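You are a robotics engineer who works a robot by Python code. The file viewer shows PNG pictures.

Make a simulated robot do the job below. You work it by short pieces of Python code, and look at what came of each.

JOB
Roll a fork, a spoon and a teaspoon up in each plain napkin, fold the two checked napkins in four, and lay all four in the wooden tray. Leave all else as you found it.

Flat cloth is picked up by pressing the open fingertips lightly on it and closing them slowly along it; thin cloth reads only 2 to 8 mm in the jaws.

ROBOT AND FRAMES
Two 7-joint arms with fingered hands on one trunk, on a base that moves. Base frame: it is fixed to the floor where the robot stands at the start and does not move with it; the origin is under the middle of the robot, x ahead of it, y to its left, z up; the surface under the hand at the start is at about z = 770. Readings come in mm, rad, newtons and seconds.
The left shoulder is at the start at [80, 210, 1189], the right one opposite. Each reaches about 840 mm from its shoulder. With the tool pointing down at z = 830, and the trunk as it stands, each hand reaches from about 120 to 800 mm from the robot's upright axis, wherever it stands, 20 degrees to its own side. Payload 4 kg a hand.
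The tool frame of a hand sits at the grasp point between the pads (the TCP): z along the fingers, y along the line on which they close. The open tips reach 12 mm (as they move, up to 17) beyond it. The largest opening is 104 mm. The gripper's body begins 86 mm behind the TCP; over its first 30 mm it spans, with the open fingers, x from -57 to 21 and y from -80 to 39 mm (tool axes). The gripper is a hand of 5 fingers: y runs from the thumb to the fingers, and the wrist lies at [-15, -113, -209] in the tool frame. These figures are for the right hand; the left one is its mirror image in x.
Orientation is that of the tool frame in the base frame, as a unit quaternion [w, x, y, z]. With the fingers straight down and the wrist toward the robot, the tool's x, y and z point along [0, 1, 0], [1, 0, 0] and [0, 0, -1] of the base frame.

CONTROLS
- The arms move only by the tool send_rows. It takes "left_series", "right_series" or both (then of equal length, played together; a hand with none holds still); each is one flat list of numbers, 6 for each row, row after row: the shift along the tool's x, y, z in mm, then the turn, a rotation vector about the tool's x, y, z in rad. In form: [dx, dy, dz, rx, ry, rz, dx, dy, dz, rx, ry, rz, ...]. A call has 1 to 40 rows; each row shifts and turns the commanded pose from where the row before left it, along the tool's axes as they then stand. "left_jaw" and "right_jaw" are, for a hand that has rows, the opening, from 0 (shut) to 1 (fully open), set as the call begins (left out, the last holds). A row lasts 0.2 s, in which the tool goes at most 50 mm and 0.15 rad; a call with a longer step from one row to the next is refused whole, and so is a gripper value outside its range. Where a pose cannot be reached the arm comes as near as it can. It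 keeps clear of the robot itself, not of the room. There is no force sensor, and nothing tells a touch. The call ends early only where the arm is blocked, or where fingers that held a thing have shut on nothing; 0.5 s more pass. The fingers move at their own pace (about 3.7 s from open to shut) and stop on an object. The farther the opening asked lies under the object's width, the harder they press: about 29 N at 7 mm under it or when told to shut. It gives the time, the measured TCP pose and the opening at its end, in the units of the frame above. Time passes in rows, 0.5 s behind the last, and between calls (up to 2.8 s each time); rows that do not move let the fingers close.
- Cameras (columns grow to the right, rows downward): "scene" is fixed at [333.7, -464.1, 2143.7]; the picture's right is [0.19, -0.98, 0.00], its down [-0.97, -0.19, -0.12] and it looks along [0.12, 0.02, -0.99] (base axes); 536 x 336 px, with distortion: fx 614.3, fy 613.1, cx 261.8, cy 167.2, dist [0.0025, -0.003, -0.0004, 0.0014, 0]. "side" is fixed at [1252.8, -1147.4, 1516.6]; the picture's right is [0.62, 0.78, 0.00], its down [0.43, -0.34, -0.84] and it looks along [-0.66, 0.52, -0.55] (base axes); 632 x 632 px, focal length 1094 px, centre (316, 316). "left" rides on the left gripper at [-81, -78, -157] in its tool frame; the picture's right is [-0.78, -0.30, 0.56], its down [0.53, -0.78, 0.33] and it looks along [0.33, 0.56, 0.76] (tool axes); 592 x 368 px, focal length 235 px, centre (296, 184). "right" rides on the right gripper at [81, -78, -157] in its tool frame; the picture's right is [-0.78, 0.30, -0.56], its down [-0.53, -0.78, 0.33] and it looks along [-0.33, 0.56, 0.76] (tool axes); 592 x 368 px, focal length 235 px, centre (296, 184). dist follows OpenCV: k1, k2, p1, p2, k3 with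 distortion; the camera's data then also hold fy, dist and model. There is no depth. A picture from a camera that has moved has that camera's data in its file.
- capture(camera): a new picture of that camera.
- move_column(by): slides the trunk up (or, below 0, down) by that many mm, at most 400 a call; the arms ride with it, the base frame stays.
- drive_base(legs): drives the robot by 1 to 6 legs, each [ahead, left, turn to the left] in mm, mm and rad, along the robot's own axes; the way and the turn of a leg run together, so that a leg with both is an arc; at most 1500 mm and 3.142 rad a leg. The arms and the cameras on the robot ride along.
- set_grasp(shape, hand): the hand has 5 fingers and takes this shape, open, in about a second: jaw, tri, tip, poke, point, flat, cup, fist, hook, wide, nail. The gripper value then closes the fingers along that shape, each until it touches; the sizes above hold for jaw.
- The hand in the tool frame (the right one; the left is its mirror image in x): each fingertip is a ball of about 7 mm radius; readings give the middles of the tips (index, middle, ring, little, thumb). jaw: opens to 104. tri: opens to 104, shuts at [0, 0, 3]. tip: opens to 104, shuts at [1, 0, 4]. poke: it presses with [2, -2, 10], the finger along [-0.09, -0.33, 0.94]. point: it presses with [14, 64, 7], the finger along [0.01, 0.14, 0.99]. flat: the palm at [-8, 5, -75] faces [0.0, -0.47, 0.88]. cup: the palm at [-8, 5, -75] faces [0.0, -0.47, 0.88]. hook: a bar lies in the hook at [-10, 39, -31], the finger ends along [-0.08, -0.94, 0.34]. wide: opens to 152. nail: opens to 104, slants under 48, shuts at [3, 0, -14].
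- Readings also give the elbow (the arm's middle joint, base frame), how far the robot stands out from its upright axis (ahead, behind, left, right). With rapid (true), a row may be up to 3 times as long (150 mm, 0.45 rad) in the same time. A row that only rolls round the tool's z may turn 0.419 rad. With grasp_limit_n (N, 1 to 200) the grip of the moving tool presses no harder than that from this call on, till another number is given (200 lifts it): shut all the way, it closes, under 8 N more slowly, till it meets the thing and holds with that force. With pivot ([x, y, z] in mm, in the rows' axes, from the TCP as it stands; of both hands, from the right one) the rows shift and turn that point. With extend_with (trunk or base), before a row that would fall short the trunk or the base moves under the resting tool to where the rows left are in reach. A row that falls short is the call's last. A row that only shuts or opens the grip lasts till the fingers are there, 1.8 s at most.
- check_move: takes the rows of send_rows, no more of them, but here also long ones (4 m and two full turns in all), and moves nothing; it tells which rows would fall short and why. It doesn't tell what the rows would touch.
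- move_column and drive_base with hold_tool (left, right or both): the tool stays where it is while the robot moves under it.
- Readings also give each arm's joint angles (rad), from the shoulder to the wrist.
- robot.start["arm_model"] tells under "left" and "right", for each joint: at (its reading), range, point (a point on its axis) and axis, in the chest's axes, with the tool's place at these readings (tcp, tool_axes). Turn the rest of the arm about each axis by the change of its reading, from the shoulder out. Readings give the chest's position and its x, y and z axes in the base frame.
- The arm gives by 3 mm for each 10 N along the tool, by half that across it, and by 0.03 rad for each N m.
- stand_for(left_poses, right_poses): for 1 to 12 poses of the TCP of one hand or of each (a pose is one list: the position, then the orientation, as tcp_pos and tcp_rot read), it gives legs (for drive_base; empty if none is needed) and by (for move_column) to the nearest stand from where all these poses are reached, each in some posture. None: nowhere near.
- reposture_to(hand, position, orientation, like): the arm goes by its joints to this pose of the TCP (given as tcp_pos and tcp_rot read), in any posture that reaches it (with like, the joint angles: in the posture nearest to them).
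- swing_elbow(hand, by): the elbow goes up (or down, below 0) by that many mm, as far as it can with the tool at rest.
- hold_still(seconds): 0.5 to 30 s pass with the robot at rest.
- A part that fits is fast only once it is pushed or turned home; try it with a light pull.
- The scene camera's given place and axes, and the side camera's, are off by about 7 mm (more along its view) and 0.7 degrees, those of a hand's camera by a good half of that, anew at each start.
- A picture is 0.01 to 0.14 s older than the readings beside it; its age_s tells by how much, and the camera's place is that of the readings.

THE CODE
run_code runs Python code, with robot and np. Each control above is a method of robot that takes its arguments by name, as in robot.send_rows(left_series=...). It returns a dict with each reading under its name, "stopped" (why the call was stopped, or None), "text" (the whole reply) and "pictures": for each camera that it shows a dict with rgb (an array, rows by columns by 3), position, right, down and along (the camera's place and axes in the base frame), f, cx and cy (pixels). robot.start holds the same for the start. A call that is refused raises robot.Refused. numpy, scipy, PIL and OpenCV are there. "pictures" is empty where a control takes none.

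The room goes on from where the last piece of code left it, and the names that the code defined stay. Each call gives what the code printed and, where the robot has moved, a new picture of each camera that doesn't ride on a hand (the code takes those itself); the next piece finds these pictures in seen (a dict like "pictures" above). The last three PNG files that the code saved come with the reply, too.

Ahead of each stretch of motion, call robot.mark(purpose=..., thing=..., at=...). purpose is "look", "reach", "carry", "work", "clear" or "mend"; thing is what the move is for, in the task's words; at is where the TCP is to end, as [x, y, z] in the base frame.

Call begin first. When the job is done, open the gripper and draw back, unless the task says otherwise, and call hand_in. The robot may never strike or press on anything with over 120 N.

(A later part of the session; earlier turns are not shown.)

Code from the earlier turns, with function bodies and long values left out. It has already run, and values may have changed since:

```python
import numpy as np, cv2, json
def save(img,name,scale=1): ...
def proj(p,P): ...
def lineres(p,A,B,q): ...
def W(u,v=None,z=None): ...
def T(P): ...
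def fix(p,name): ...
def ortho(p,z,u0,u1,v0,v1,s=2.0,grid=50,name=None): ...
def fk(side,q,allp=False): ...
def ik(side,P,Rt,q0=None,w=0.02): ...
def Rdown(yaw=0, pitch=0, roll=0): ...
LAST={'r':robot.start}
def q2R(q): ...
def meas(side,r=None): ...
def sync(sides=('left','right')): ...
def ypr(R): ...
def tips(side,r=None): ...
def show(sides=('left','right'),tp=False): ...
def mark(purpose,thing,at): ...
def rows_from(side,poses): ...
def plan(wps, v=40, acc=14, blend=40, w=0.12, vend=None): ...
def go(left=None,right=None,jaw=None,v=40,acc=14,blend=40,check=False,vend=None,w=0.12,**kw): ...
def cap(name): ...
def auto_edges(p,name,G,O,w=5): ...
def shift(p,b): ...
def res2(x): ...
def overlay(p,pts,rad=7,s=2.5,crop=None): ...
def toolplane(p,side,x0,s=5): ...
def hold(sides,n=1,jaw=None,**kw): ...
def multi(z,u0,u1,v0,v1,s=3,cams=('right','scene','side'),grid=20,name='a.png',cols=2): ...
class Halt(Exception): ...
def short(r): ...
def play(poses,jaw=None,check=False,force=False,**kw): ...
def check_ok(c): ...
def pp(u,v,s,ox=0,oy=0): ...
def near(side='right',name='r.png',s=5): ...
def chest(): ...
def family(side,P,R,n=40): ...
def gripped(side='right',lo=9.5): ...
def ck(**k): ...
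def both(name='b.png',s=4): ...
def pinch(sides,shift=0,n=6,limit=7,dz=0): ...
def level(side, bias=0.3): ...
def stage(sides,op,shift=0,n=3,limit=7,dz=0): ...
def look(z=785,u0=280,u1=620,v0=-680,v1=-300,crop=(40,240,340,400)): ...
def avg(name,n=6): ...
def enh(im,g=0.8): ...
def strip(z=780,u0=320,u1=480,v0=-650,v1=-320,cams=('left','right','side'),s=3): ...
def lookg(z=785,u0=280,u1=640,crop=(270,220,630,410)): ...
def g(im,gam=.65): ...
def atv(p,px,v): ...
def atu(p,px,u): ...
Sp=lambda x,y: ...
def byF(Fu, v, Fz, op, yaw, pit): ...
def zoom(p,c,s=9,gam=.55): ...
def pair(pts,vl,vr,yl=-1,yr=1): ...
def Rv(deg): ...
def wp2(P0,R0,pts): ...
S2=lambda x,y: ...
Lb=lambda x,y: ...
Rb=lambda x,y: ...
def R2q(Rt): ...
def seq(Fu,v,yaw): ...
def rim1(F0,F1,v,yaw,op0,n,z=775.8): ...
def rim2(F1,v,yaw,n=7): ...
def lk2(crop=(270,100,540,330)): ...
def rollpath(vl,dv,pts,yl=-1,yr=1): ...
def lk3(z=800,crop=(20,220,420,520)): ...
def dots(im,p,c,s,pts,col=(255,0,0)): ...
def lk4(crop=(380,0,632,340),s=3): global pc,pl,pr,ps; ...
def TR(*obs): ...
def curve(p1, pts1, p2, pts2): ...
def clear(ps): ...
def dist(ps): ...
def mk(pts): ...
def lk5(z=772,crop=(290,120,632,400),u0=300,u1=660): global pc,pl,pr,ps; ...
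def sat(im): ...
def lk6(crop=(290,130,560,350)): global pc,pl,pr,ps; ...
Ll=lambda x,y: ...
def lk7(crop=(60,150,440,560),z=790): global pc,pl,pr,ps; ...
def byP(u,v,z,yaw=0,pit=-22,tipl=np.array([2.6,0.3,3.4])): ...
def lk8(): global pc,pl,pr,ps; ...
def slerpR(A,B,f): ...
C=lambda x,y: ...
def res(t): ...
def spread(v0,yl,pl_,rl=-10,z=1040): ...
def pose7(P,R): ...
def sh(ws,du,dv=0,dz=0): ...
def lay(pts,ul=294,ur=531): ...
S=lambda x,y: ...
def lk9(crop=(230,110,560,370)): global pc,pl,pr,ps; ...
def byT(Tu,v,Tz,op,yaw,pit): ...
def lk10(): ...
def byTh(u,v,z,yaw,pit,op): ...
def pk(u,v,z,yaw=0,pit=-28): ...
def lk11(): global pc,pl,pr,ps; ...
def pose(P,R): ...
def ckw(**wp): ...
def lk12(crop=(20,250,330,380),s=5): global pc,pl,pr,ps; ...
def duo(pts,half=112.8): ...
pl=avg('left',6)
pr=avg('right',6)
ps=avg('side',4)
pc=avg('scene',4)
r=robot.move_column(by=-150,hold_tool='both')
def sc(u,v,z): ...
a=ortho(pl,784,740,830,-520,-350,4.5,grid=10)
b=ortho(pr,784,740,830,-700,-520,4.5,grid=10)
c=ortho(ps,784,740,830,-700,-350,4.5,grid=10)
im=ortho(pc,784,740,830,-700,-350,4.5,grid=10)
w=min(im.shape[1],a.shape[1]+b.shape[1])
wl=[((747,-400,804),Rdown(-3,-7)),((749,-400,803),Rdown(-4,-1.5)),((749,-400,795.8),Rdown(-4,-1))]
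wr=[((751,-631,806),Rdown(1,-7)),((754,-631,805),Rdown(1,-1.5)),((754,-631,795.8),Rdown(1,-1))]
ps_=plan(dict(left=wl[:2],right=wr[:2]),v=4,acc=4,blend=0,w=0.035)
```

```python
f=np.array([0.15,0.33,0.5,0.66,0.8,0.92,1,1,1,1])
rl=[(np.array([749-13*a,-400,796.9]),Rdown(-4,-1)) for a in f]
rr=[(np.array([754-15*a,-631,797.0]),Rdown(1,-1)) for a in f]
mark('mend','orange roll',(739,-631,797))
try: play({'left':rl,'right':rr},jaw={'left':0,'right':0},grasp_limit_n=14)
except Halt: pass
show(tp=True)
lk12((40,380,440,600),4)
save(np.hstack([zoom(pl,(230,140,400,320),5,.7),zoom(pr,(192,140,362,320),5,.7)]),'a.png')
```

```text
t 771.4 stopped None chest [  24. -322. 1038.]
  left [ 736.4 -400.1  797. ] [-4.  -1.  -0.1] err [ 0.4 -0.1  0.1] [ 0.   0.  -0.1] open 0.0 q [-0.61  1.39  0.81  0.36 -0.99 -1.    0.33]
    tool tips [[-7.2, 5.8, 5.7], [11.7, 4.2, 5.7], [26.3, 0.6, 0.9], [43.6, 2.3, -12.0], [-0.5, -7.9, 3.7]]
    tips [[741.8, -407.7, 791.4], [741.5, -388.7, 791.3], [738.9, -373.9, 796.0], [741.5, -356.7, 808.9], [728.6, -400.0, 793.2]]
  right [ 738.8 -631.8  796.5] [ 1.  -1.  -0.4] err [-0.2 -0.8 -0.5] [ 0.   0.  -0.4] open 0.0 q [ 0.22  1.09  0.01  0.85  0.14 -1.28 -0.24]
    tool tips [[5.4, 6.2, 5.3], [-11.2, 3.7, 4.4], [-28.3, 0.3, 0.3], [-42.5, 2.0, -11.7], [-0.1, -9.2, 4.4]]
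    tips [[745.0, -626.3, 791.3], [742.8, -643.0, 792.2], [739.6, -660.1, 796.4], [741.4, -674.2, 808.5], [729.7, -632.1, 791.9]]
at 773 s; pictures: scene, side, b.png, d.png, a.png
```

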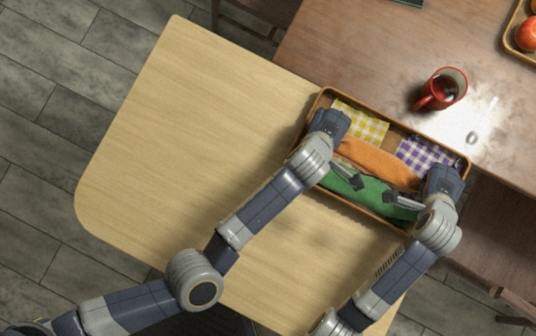

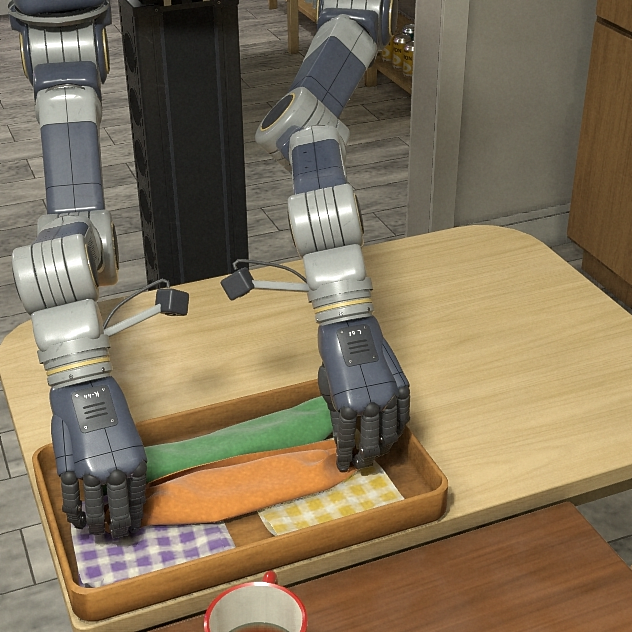

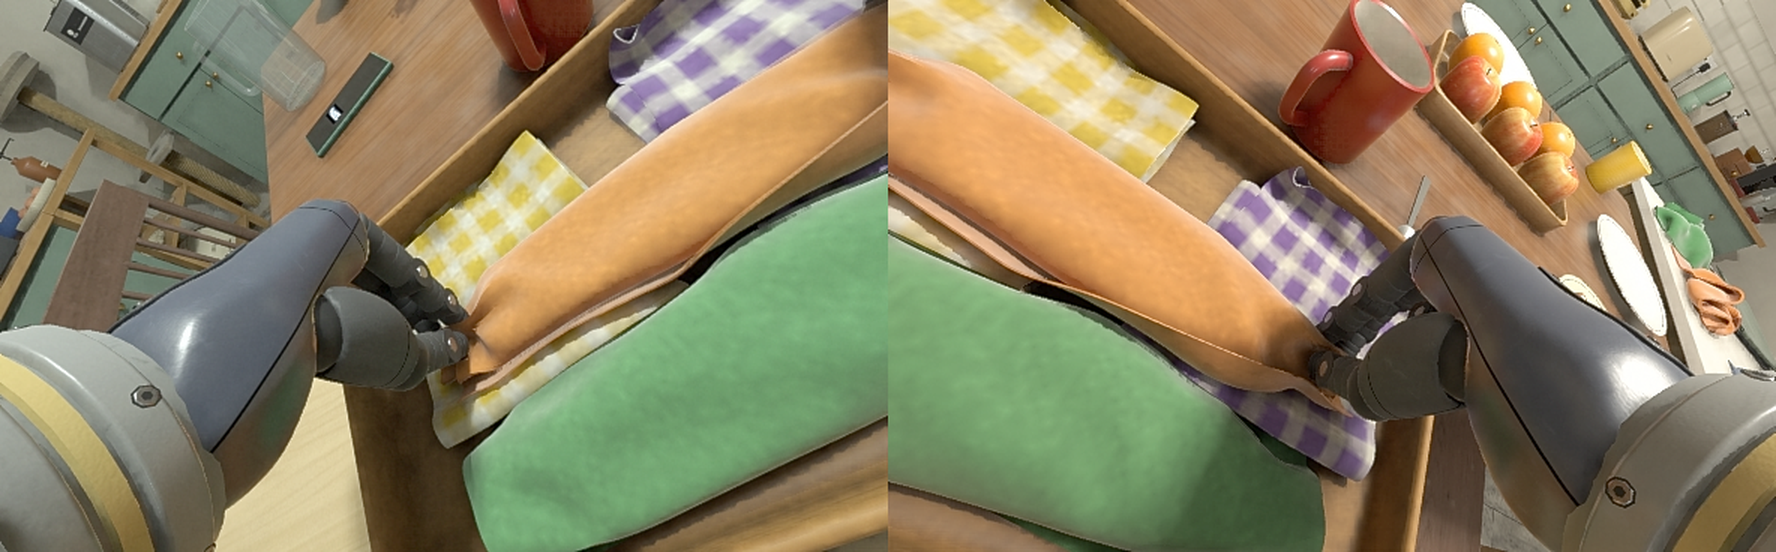

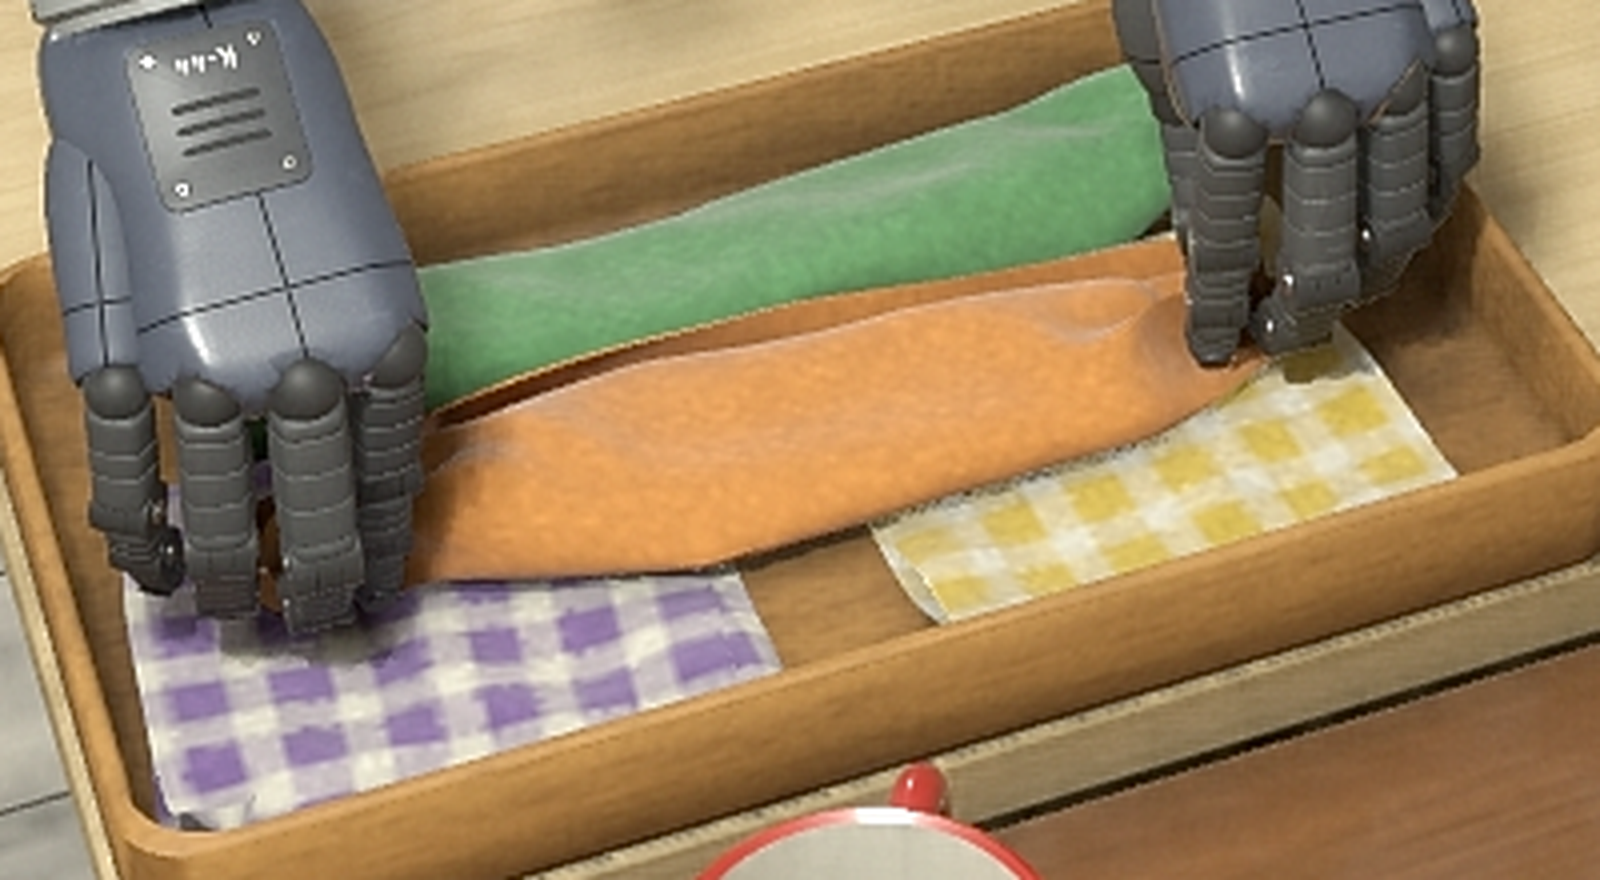

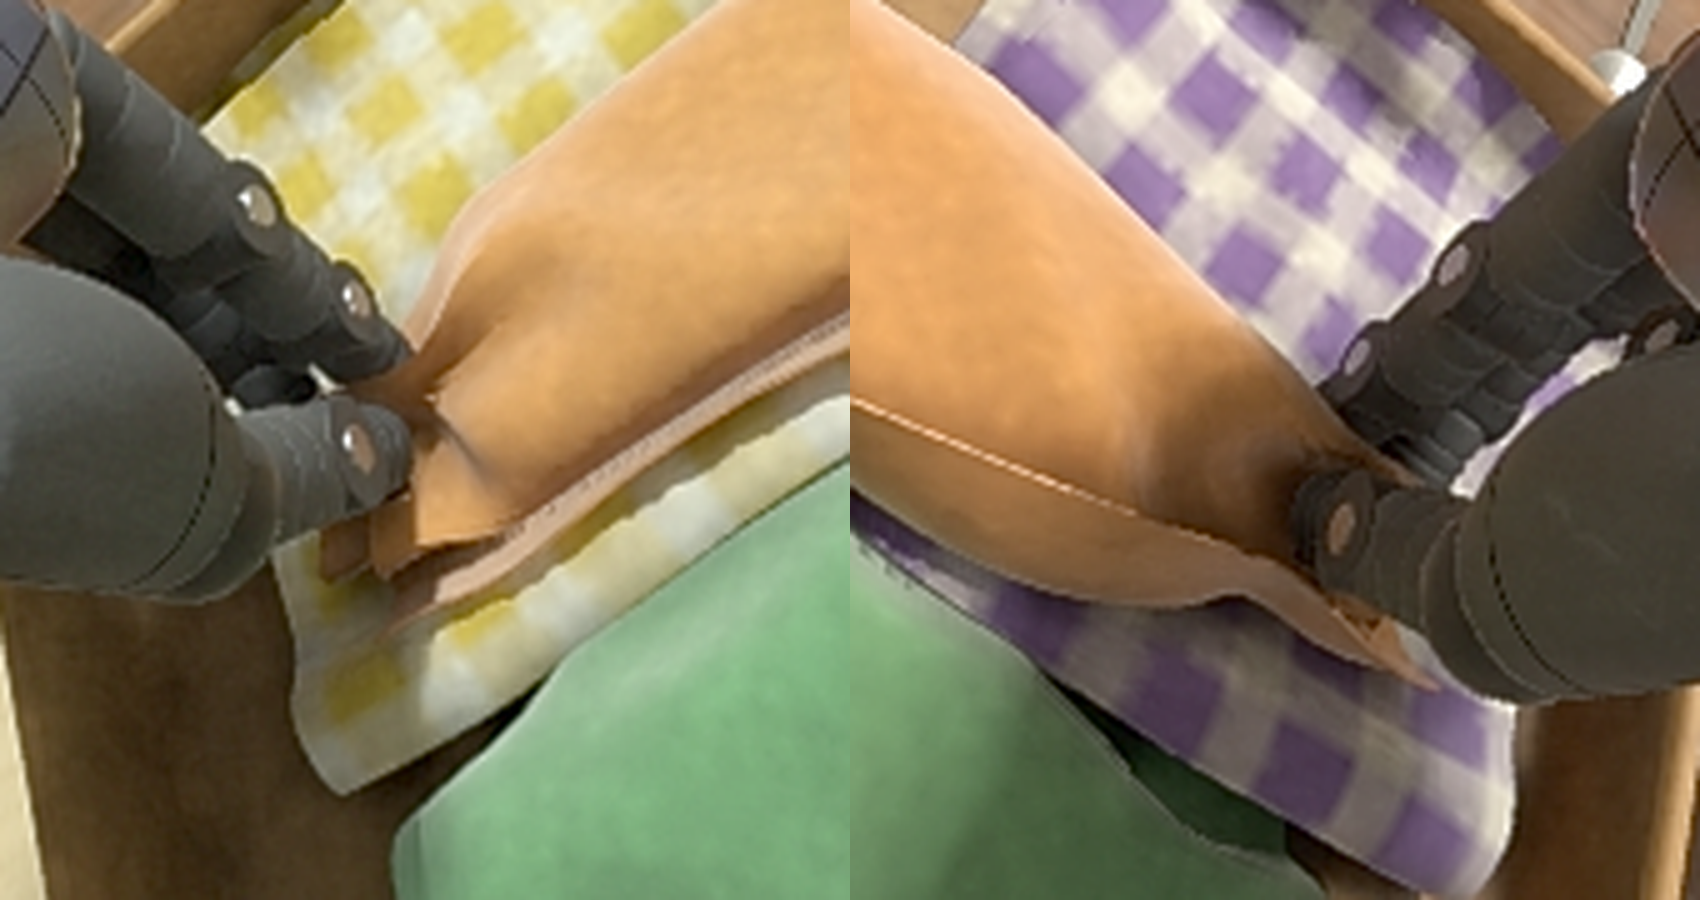

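```python
mark('mend','orange roll',(742,-631,820))
try: go(left=[((739,-400,820),Rdown(-4,-4))],right=[((742,-631,820),Rdown(1,-4))],v=5,acc=2)
except Halt: pass
show(tp=True)
lk12((40,380,440,600),4)
save(np.hstack([zoom(pl,(230,140,400,320),5,.7),zoom(pr,(192,140,362,320),5,.7)]),'a.png')
```

```text
t 774.5 stopped None chest [  24. -322. 1038.]
  left [ 739.  -400.1  819.1] [-4.  -3.8  0.1] err [ 0.  -0.1 -0.9] [0.  0.2 0.1] open 0.0 q [-0.65  1.38  0.8   0.45 -0.98 -1.01  0.29]
    tool tips [[-7.8, 4.8, 4.8], [9.3, 2.5, 5.7], [26.3, 0.6, 0.9], [43.6, 2.3, -12.0], [-1.4, -6.8, 4.8]]
    tips [[743.6, -408.2, 814.6], [742.5, -391.0, 813.6], [741.5, -373.9, 818.3], [743.5, -356.7, 831.3], [732.5, -401.0, 813.9]]
  right [ 742.1 -632.3  818.4] [ 1.  -3.9  0. ] err [ 0.1 -1.3 -1.6] [0.  0.1 0. ] open 0.0 q [ 0.22  1.09  0.02  0.9   0.15 -1.29 -0.24]
    tool tips [[4.5, 4.9, 4.2], [-11.1, 4.2, 4.4], [-28.3, 0.3, 0.3], [-42.5, 2.0, -11.7], [0.1, -10.2, 2.7]]
    tips [[747.2, -627.7, 814.5], [746.8, -643.4, 814.3], [742.9, -660.6, 818.1], [744.0, -674.8, 830.2], [732.1, -632.4, 815.0]]
at 775 s; pictures: scene, side, b.png, d.png, a.png
```

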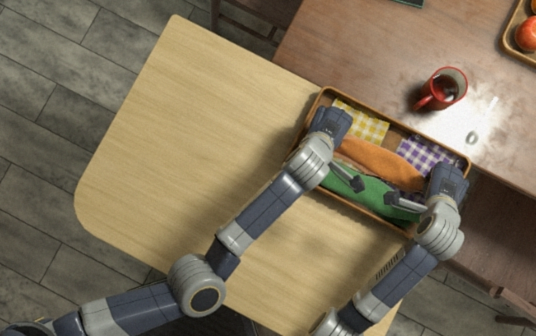

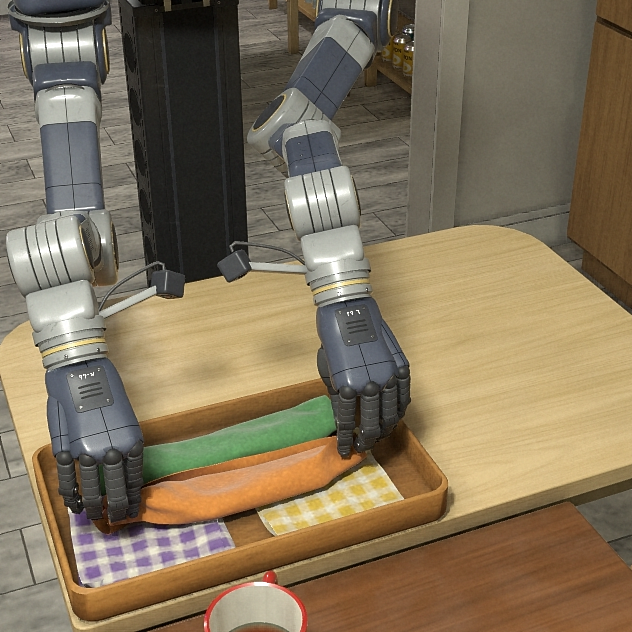

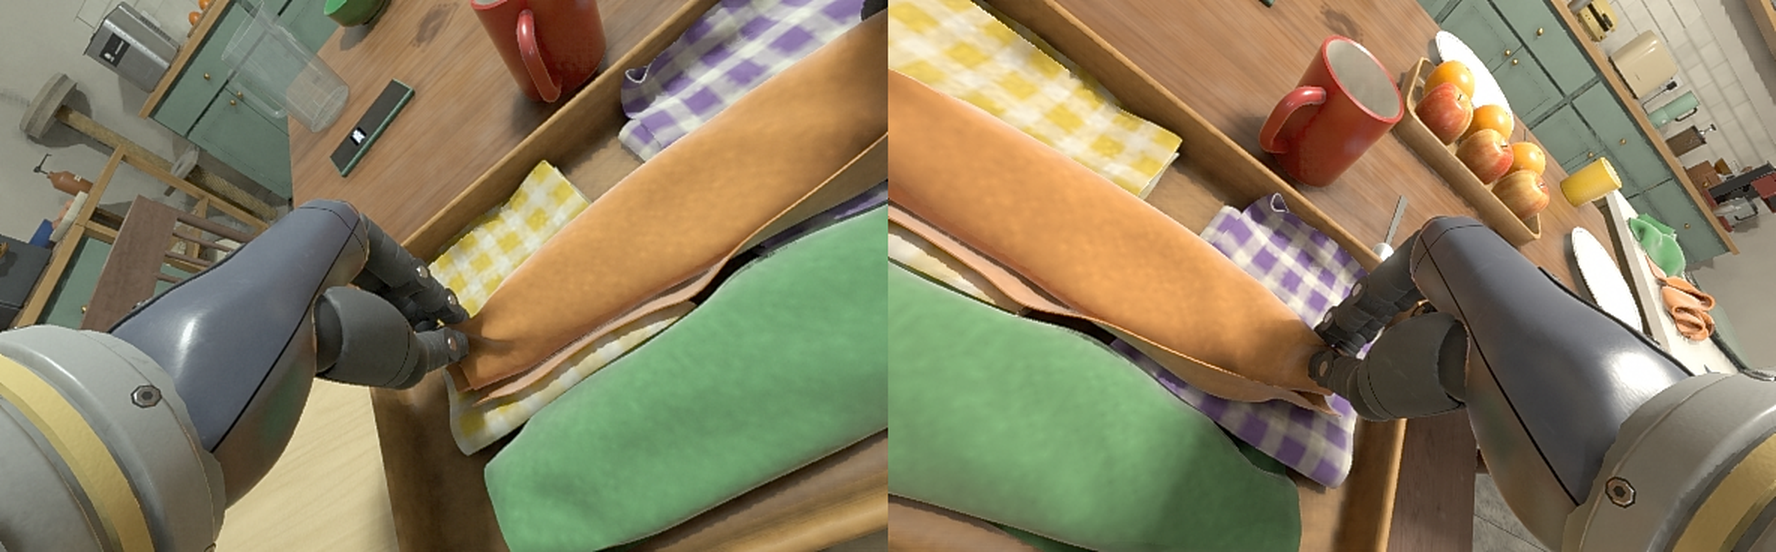

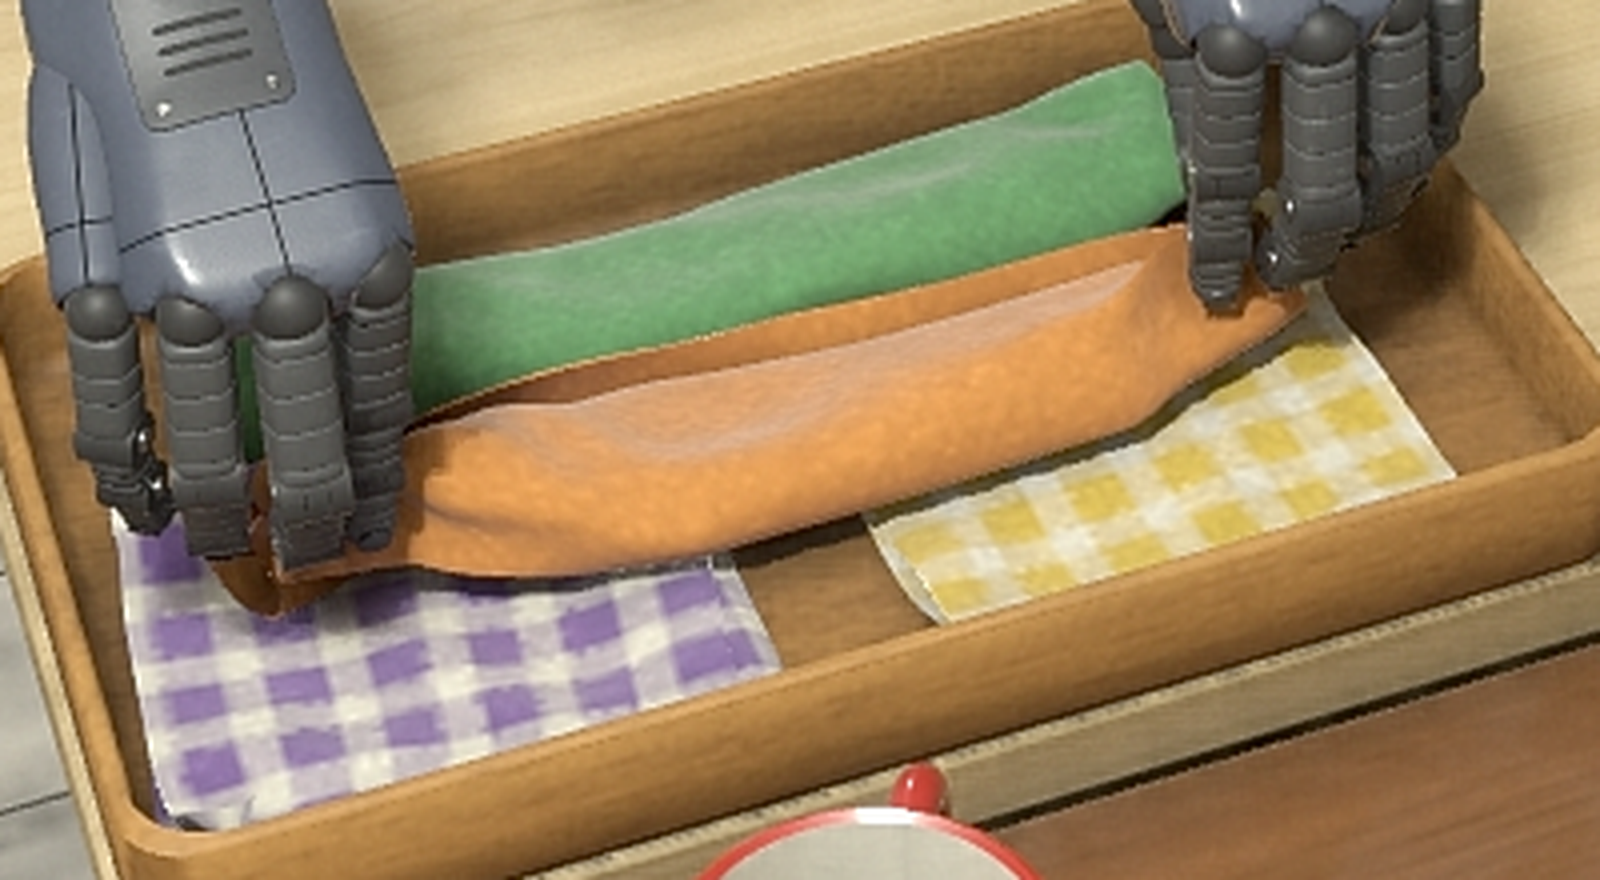

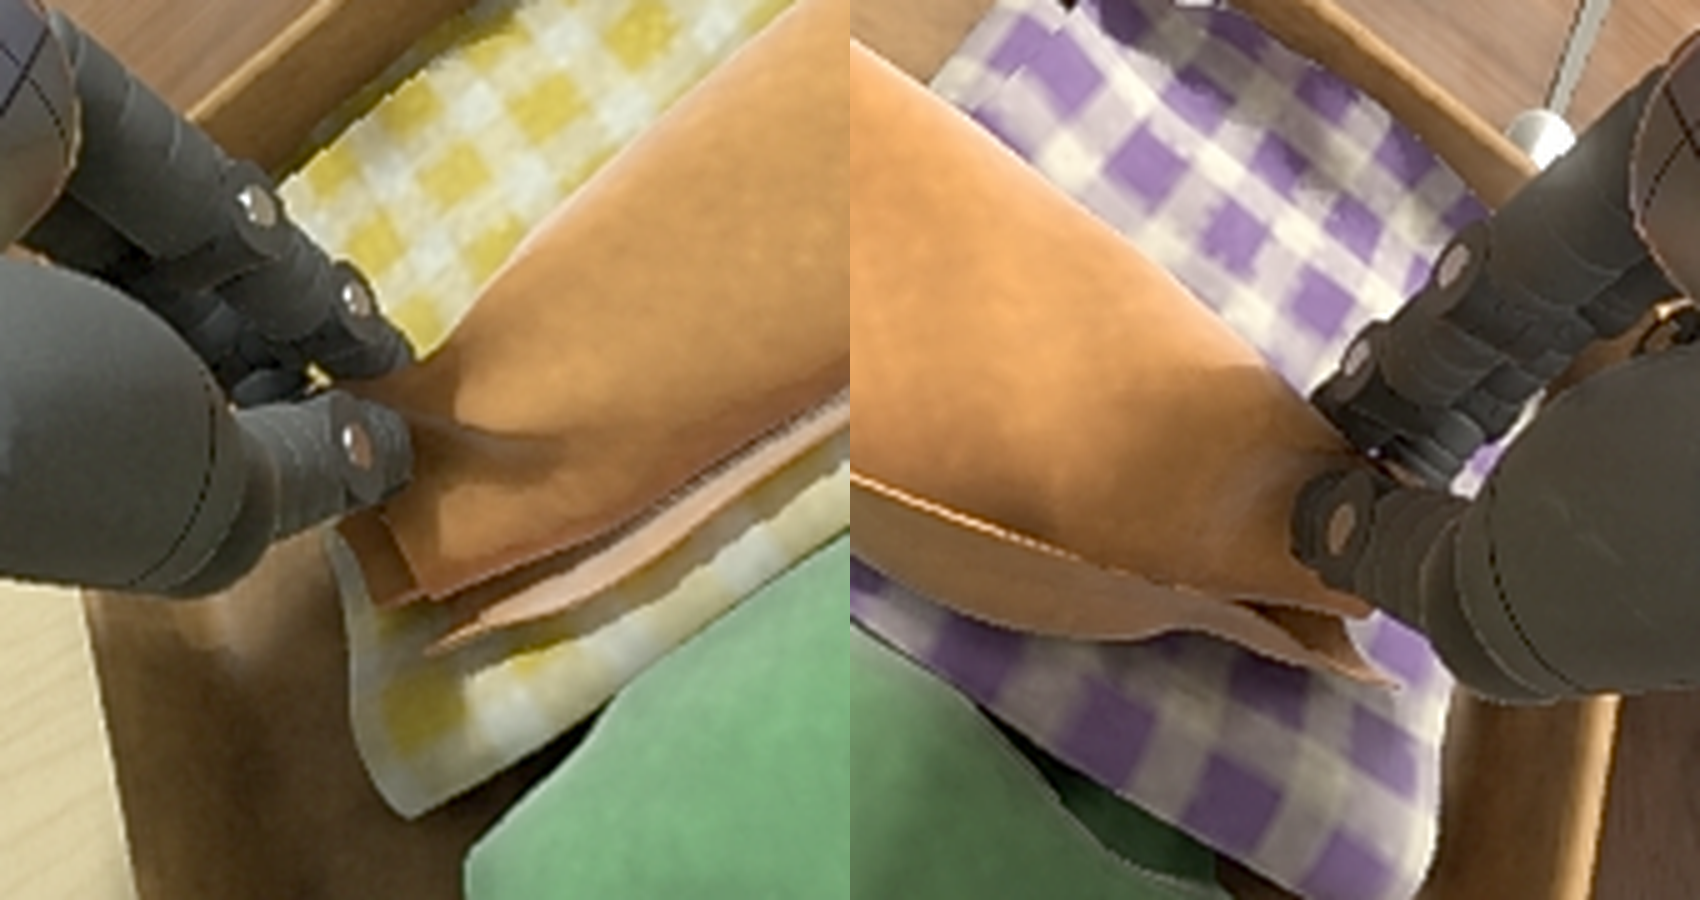

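```python
mark('mend','orange roll',(740,-400,800))
try:
    go(left=[((740,-401,800),Rdown(-4,-1.5))],right=[((742,-631,800),Rdown(1,-2))],v=6,acc=3)
    f=np.array([0.1,0.25,0.42,0.6,0.78,0.92,1,1])
    play({'left':[(np.array([740+6*a,-401,800+1.0*a]),Rdown(-4,-1)) for a in f]},jaw={'left':48})
except Halt: sync(['left'])
show(tp=True)
lk12((40,380,440,600),4)
save(np.hstack([zoom(pl,(230,160,400,320),6,.7),zoom(ps,(290,400,430,520),8,.8)]),'a.png')
```

```text
t 777.7 stopped None chest [  24. -322. 1038.]
  left [ 746.9 -401.5  800.5] [-4.  -1.   0.2] err [ 0.9 -0.5 -0.5] [0.  0.  0.2] open 48.0 q [-0.54  1.45  0.77  0.2  -1.01 -0.97  0.41]
    tool tips [[-5.9, 31.2, 4.0], [11.0, 31.0, 3.4], [27.7, 31.1, 0.2], [41.6, 33.6, -11.7], [0.2, -33.0, 2.7]]
    tips [[777.7, -409.6, 797.0], [778.7, -392.7, 797.7], [779.9, -376.0, 800.9], [783.1, -362.4, 812.9], [714.1, -399.0, 797.2]]
  right [ 741.9 -632.1  800. ] [ 1. -2.  0.] err [-0.1 -1.1  0. ] [0. 0. 0.] open 0.0 q [ 0.22  1.09  0.02  0.85  0.14 -1.27 -0.24]
    tool tips [[4.5, 4.9, 4.2], [-11.1, 4.2, 4.4], [-28.3, 0.3, 0.3], [-42.5, 2.0, -11.7], [0.1, -10.2, 2.7]]
    tips [[746.9, -627.5, 796.0], [746.5, -643.1, 795.7], [742.7, -660.4, 799.7], [744.2, -674.5, 811.7], [731.8, -632.1, 796.9]]
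at 778 s; pictures: scene, side, b.png, d.png
```

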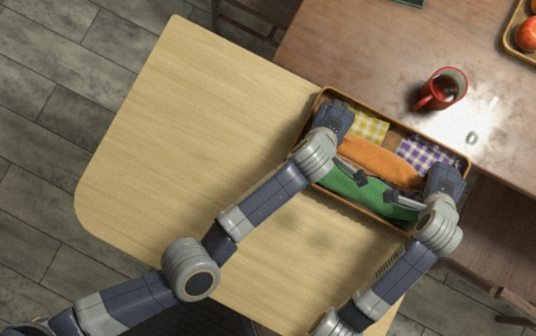

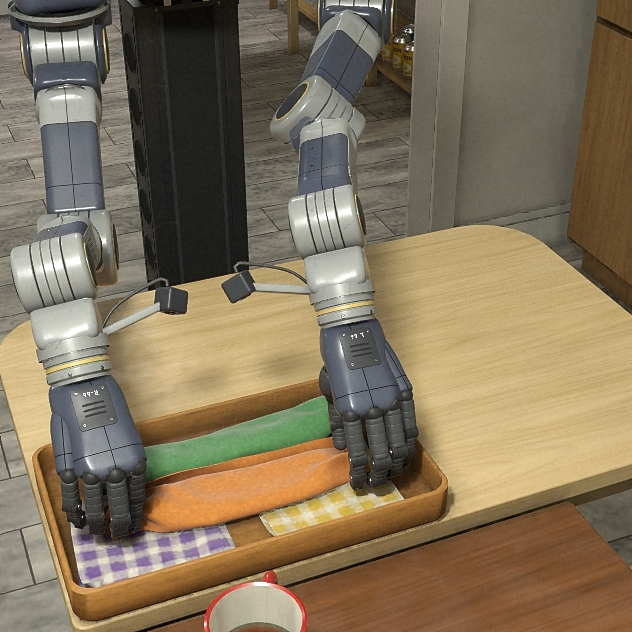

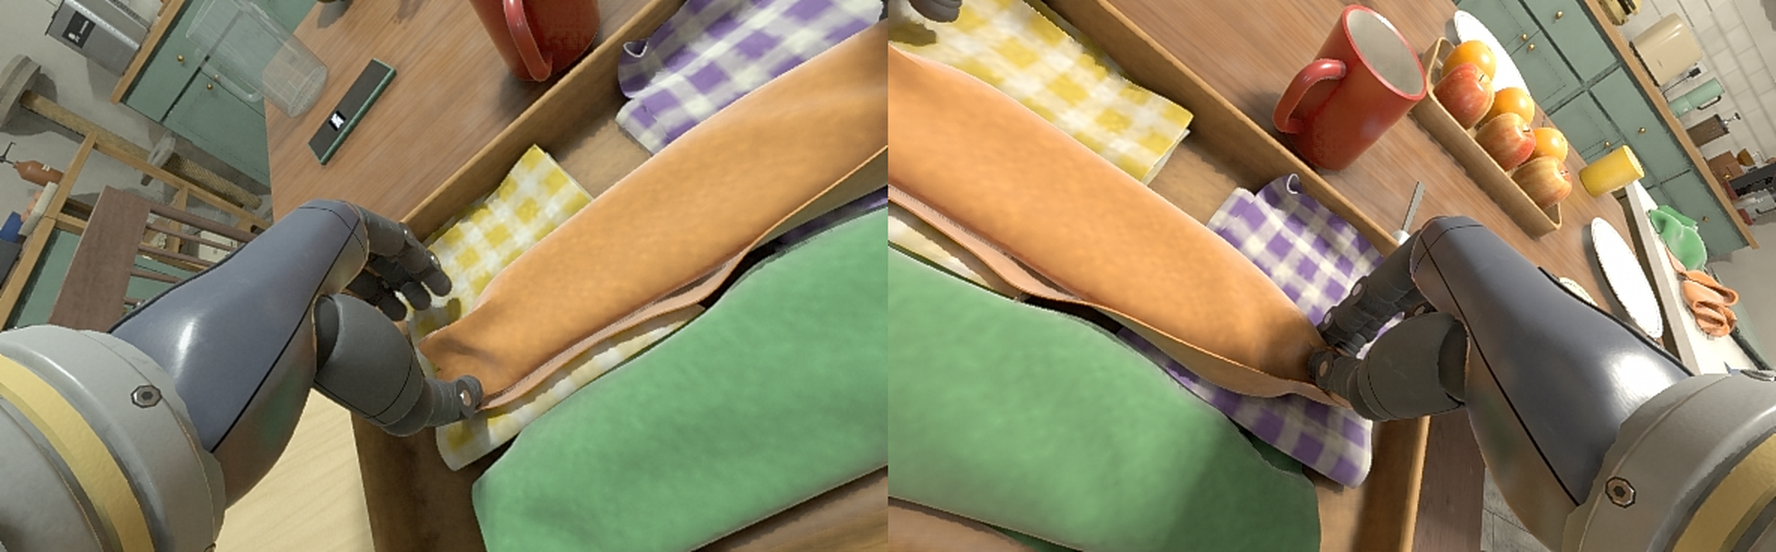

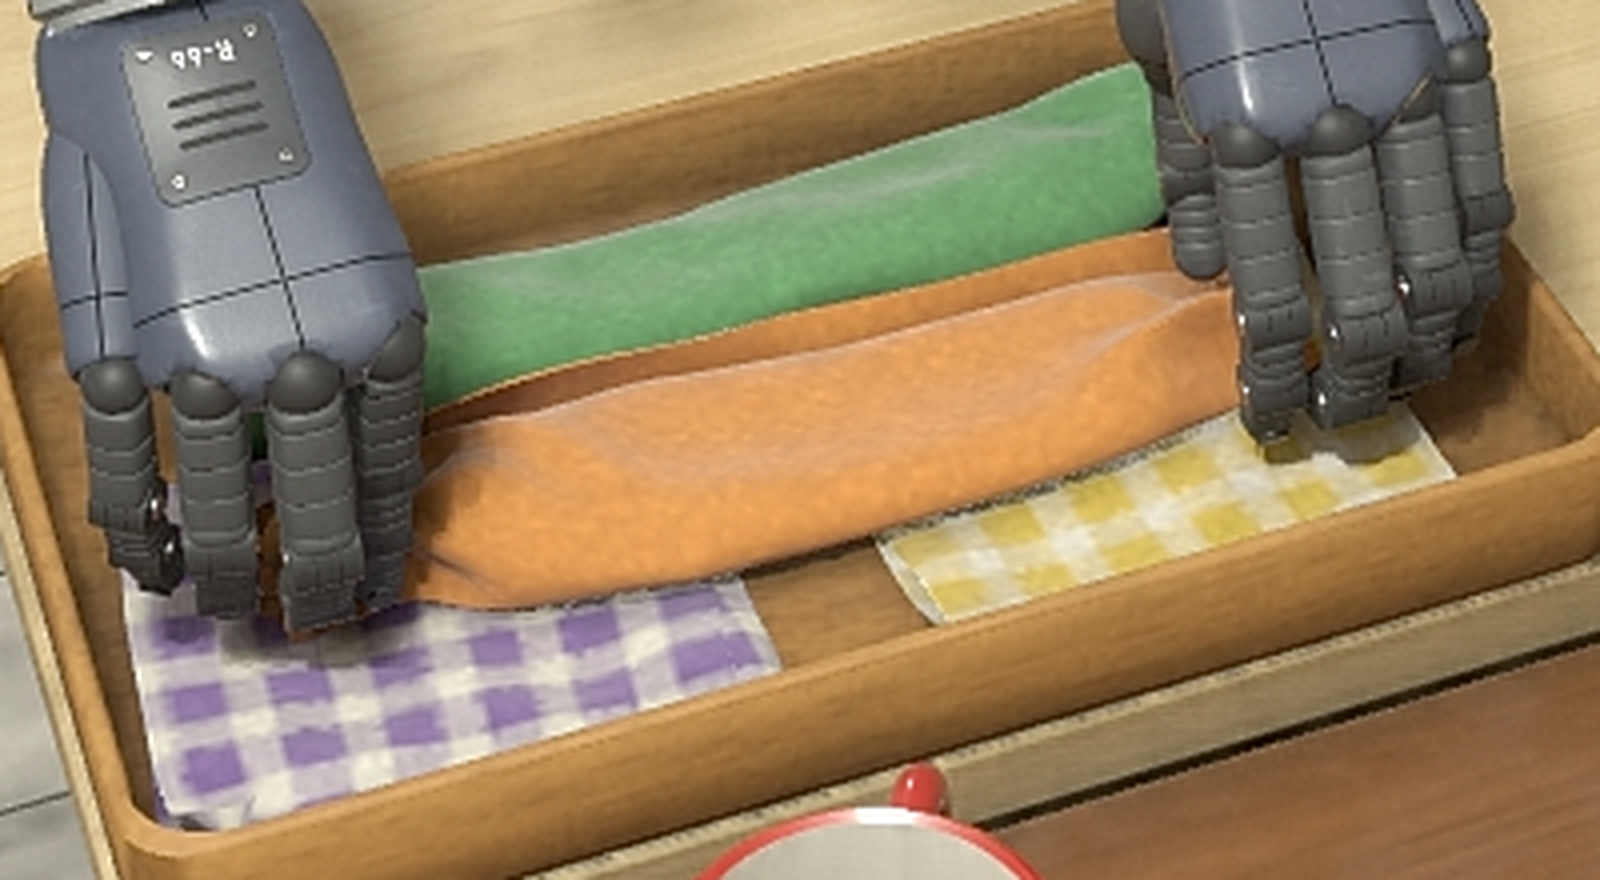

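```python
pl=avg('left',4)
save(zoom(pl,(250,180,390,300),9,.7),'a.png')
a=ortho(pl,786,690,800,-450,-350,9,grid=10);b=ortho(ps,786,690,800,-450,-350,9,grid=10)
save(np.hstack([g(a,.8),b]),'b.png')
```

```text
at 778 s; pictures: a.png, b.png
```

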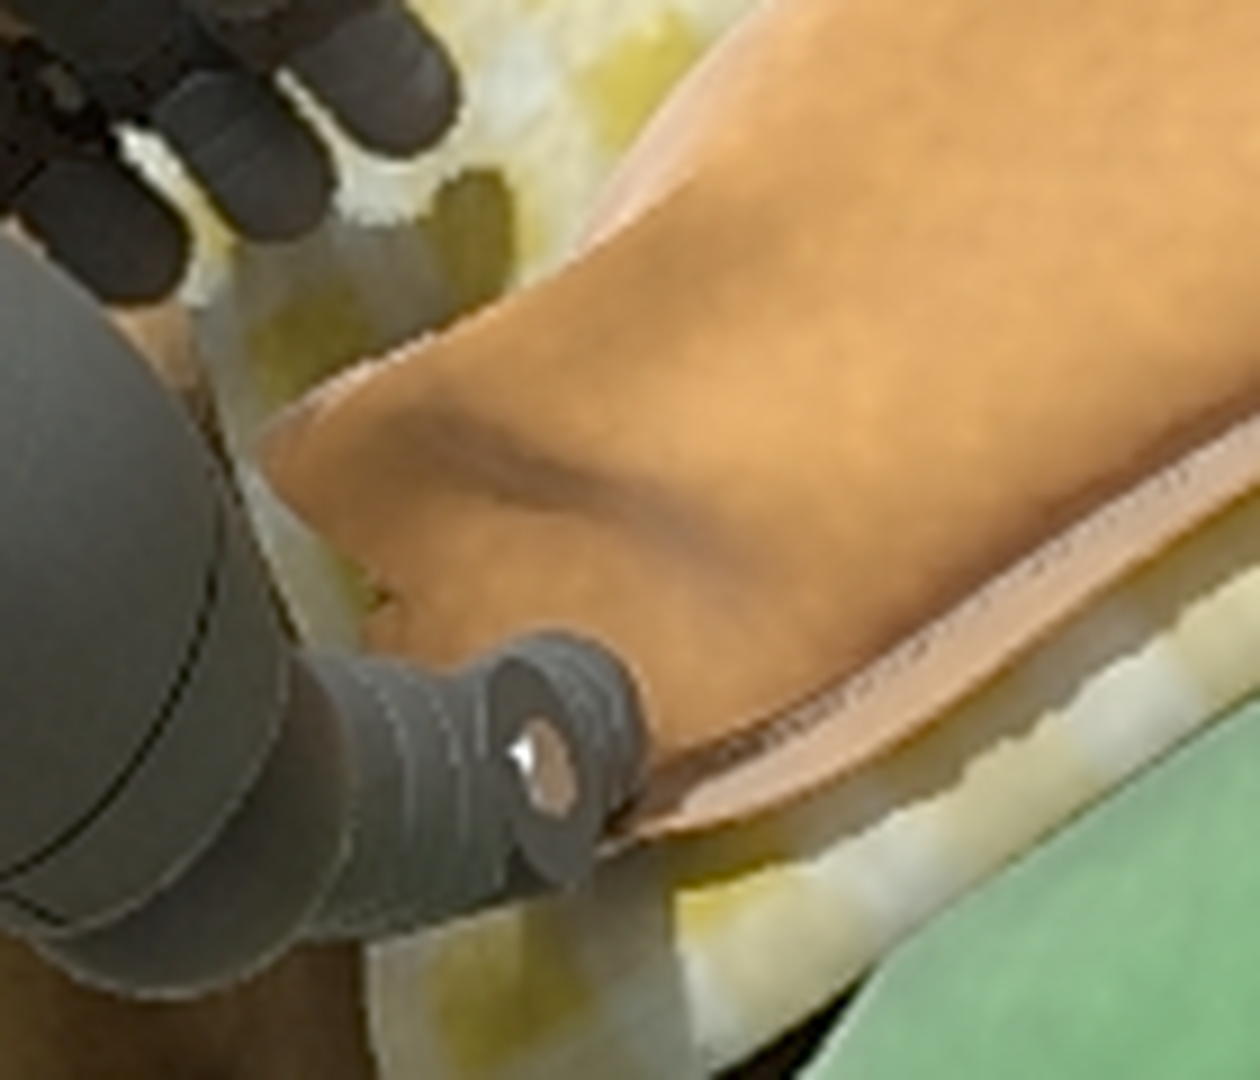

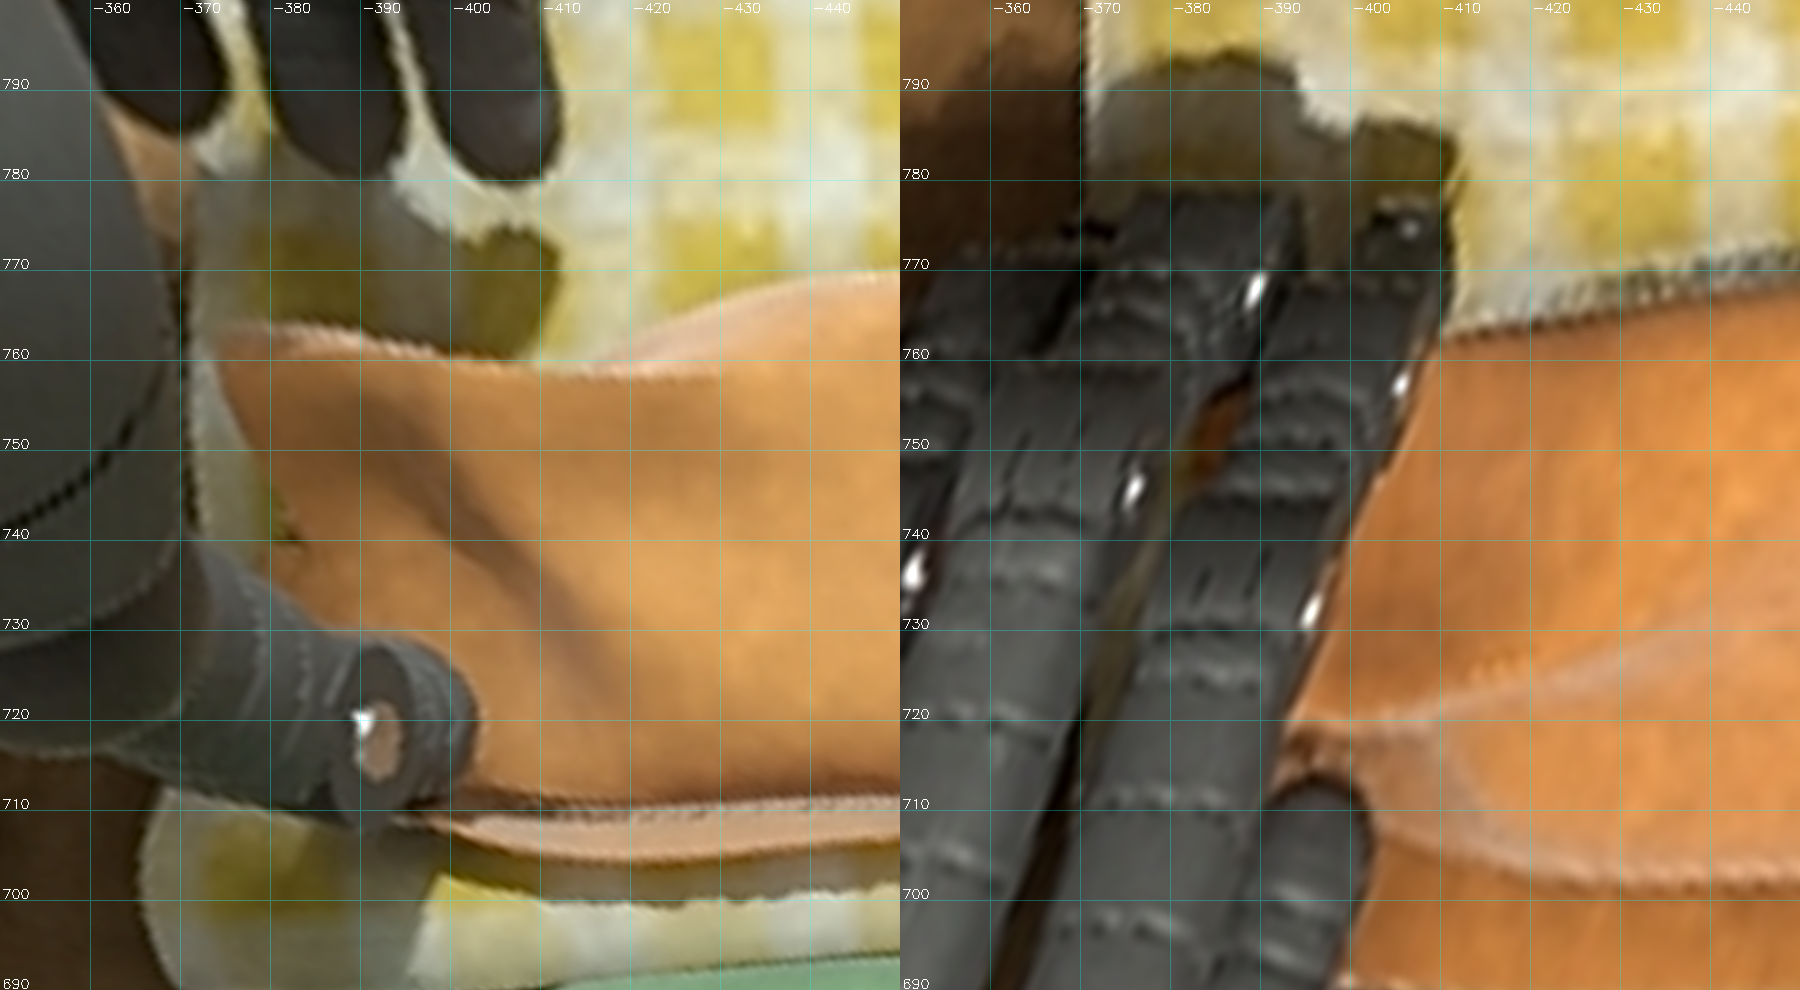

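```python
mark('mend','orange roll',(731,-402,794.5))
try:
    go(left=[((741.5,-402,799),Rdown(-4,-1.5)),((740.5,-402,794.6),Rdown(-4,-1.5))],v=3,acc=3,blend=2)
    show(['left'],tp=True)
    f=np.array([0.1,0.25,0.4,0.55,0.7,0.85,1,1,1,1])
    play({'left':[(np.array([740.5-9*a,-402,794.6]),Rdown(-4,-1.5)) for a in f]},jaw={'left':0},grasp_limit_n=14)
except Halt: sync(['left'])
show(tp=True)
lk12((40,380,440,600),4)
save(zoom(pl,(250,160,420,310),8,.7),'a.png')
```

```text
t 778.8 stopped None chest [  24. -322. 1038.]
  left [ 740.8 -402.2  794.1] [-3.9 -1.6  0. ] err [ 0.3 -0.2 -0.5] [ 0.1 -0.1  0. ] open 48.0 q [-0.59  1.4   0.78  0.31 -0.99 -0.98  0.36]
    tool tips [[-5.9, 31.2, 4.0], [11.0, 31.0, 3.4], [27.7, 31.1, 0.2], [41.6, 33.6, -11.7], [-0.4, -32.2, 3.2]]
    tips [[771.6, -410.3, 790.9], [772.5, -393.4, 791.5], [773.7, -376.7, 794.8], [776.8, -363.0, 806.7], [708.7, -400.5, 790.0]]
t 783.2 stopped None chest [  24. -322. 1038.]
  left [ 733.  -402.3  795.6] [-3.9 -1.8 -0. ] err [ 1.5 -0.3  1. ] [ 0.1 -0.3 -0. ] open 0.0 q [-0.64  1.36  0.79  0.41 -0.97 -1.    0.32]
    tool tips [[-7.3, 5.7, 4.7], [11.7, 3.1, 6.1], [26.5, -0.2, 0.1], [41.2, 2.2, -11.7], [-0.8, -10.6, 3.7]]
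    tips [[738.3, -410.0, 791.1], [737.1, -390.9, 789.6], [734.6, -375.9, 795.5], [737.6, -361.3, 807.4], [722.5, -402.4, 791.6]]
  right [ 741.8 -632.1  800. ] [ 1. -2.  0.] err [-0.2 -1.1  0. ] [0. 0. 0.] open 0.0 q [ 0.22  1.09  0.02  0.85  0.14 -1.27 -0.24]
    tool tips [[4.5, 4.9, 4.2], [-11.1, 4.2, 4.4], [-28.3, 0.3, 0.3], [-42.5, 2.0, -11.7], [0.1, -10.2, 2.7]]
    tips [[746.8, -627.5, 796.0], [746.4, -643.1, 795.7], [742.6, -660.4, 799.7], [744.1, -674.6, 811.7], [731.7, -632.2, 796.9]]
at 784 s; pictures: scene, side, b.png, d.png, a.png
```

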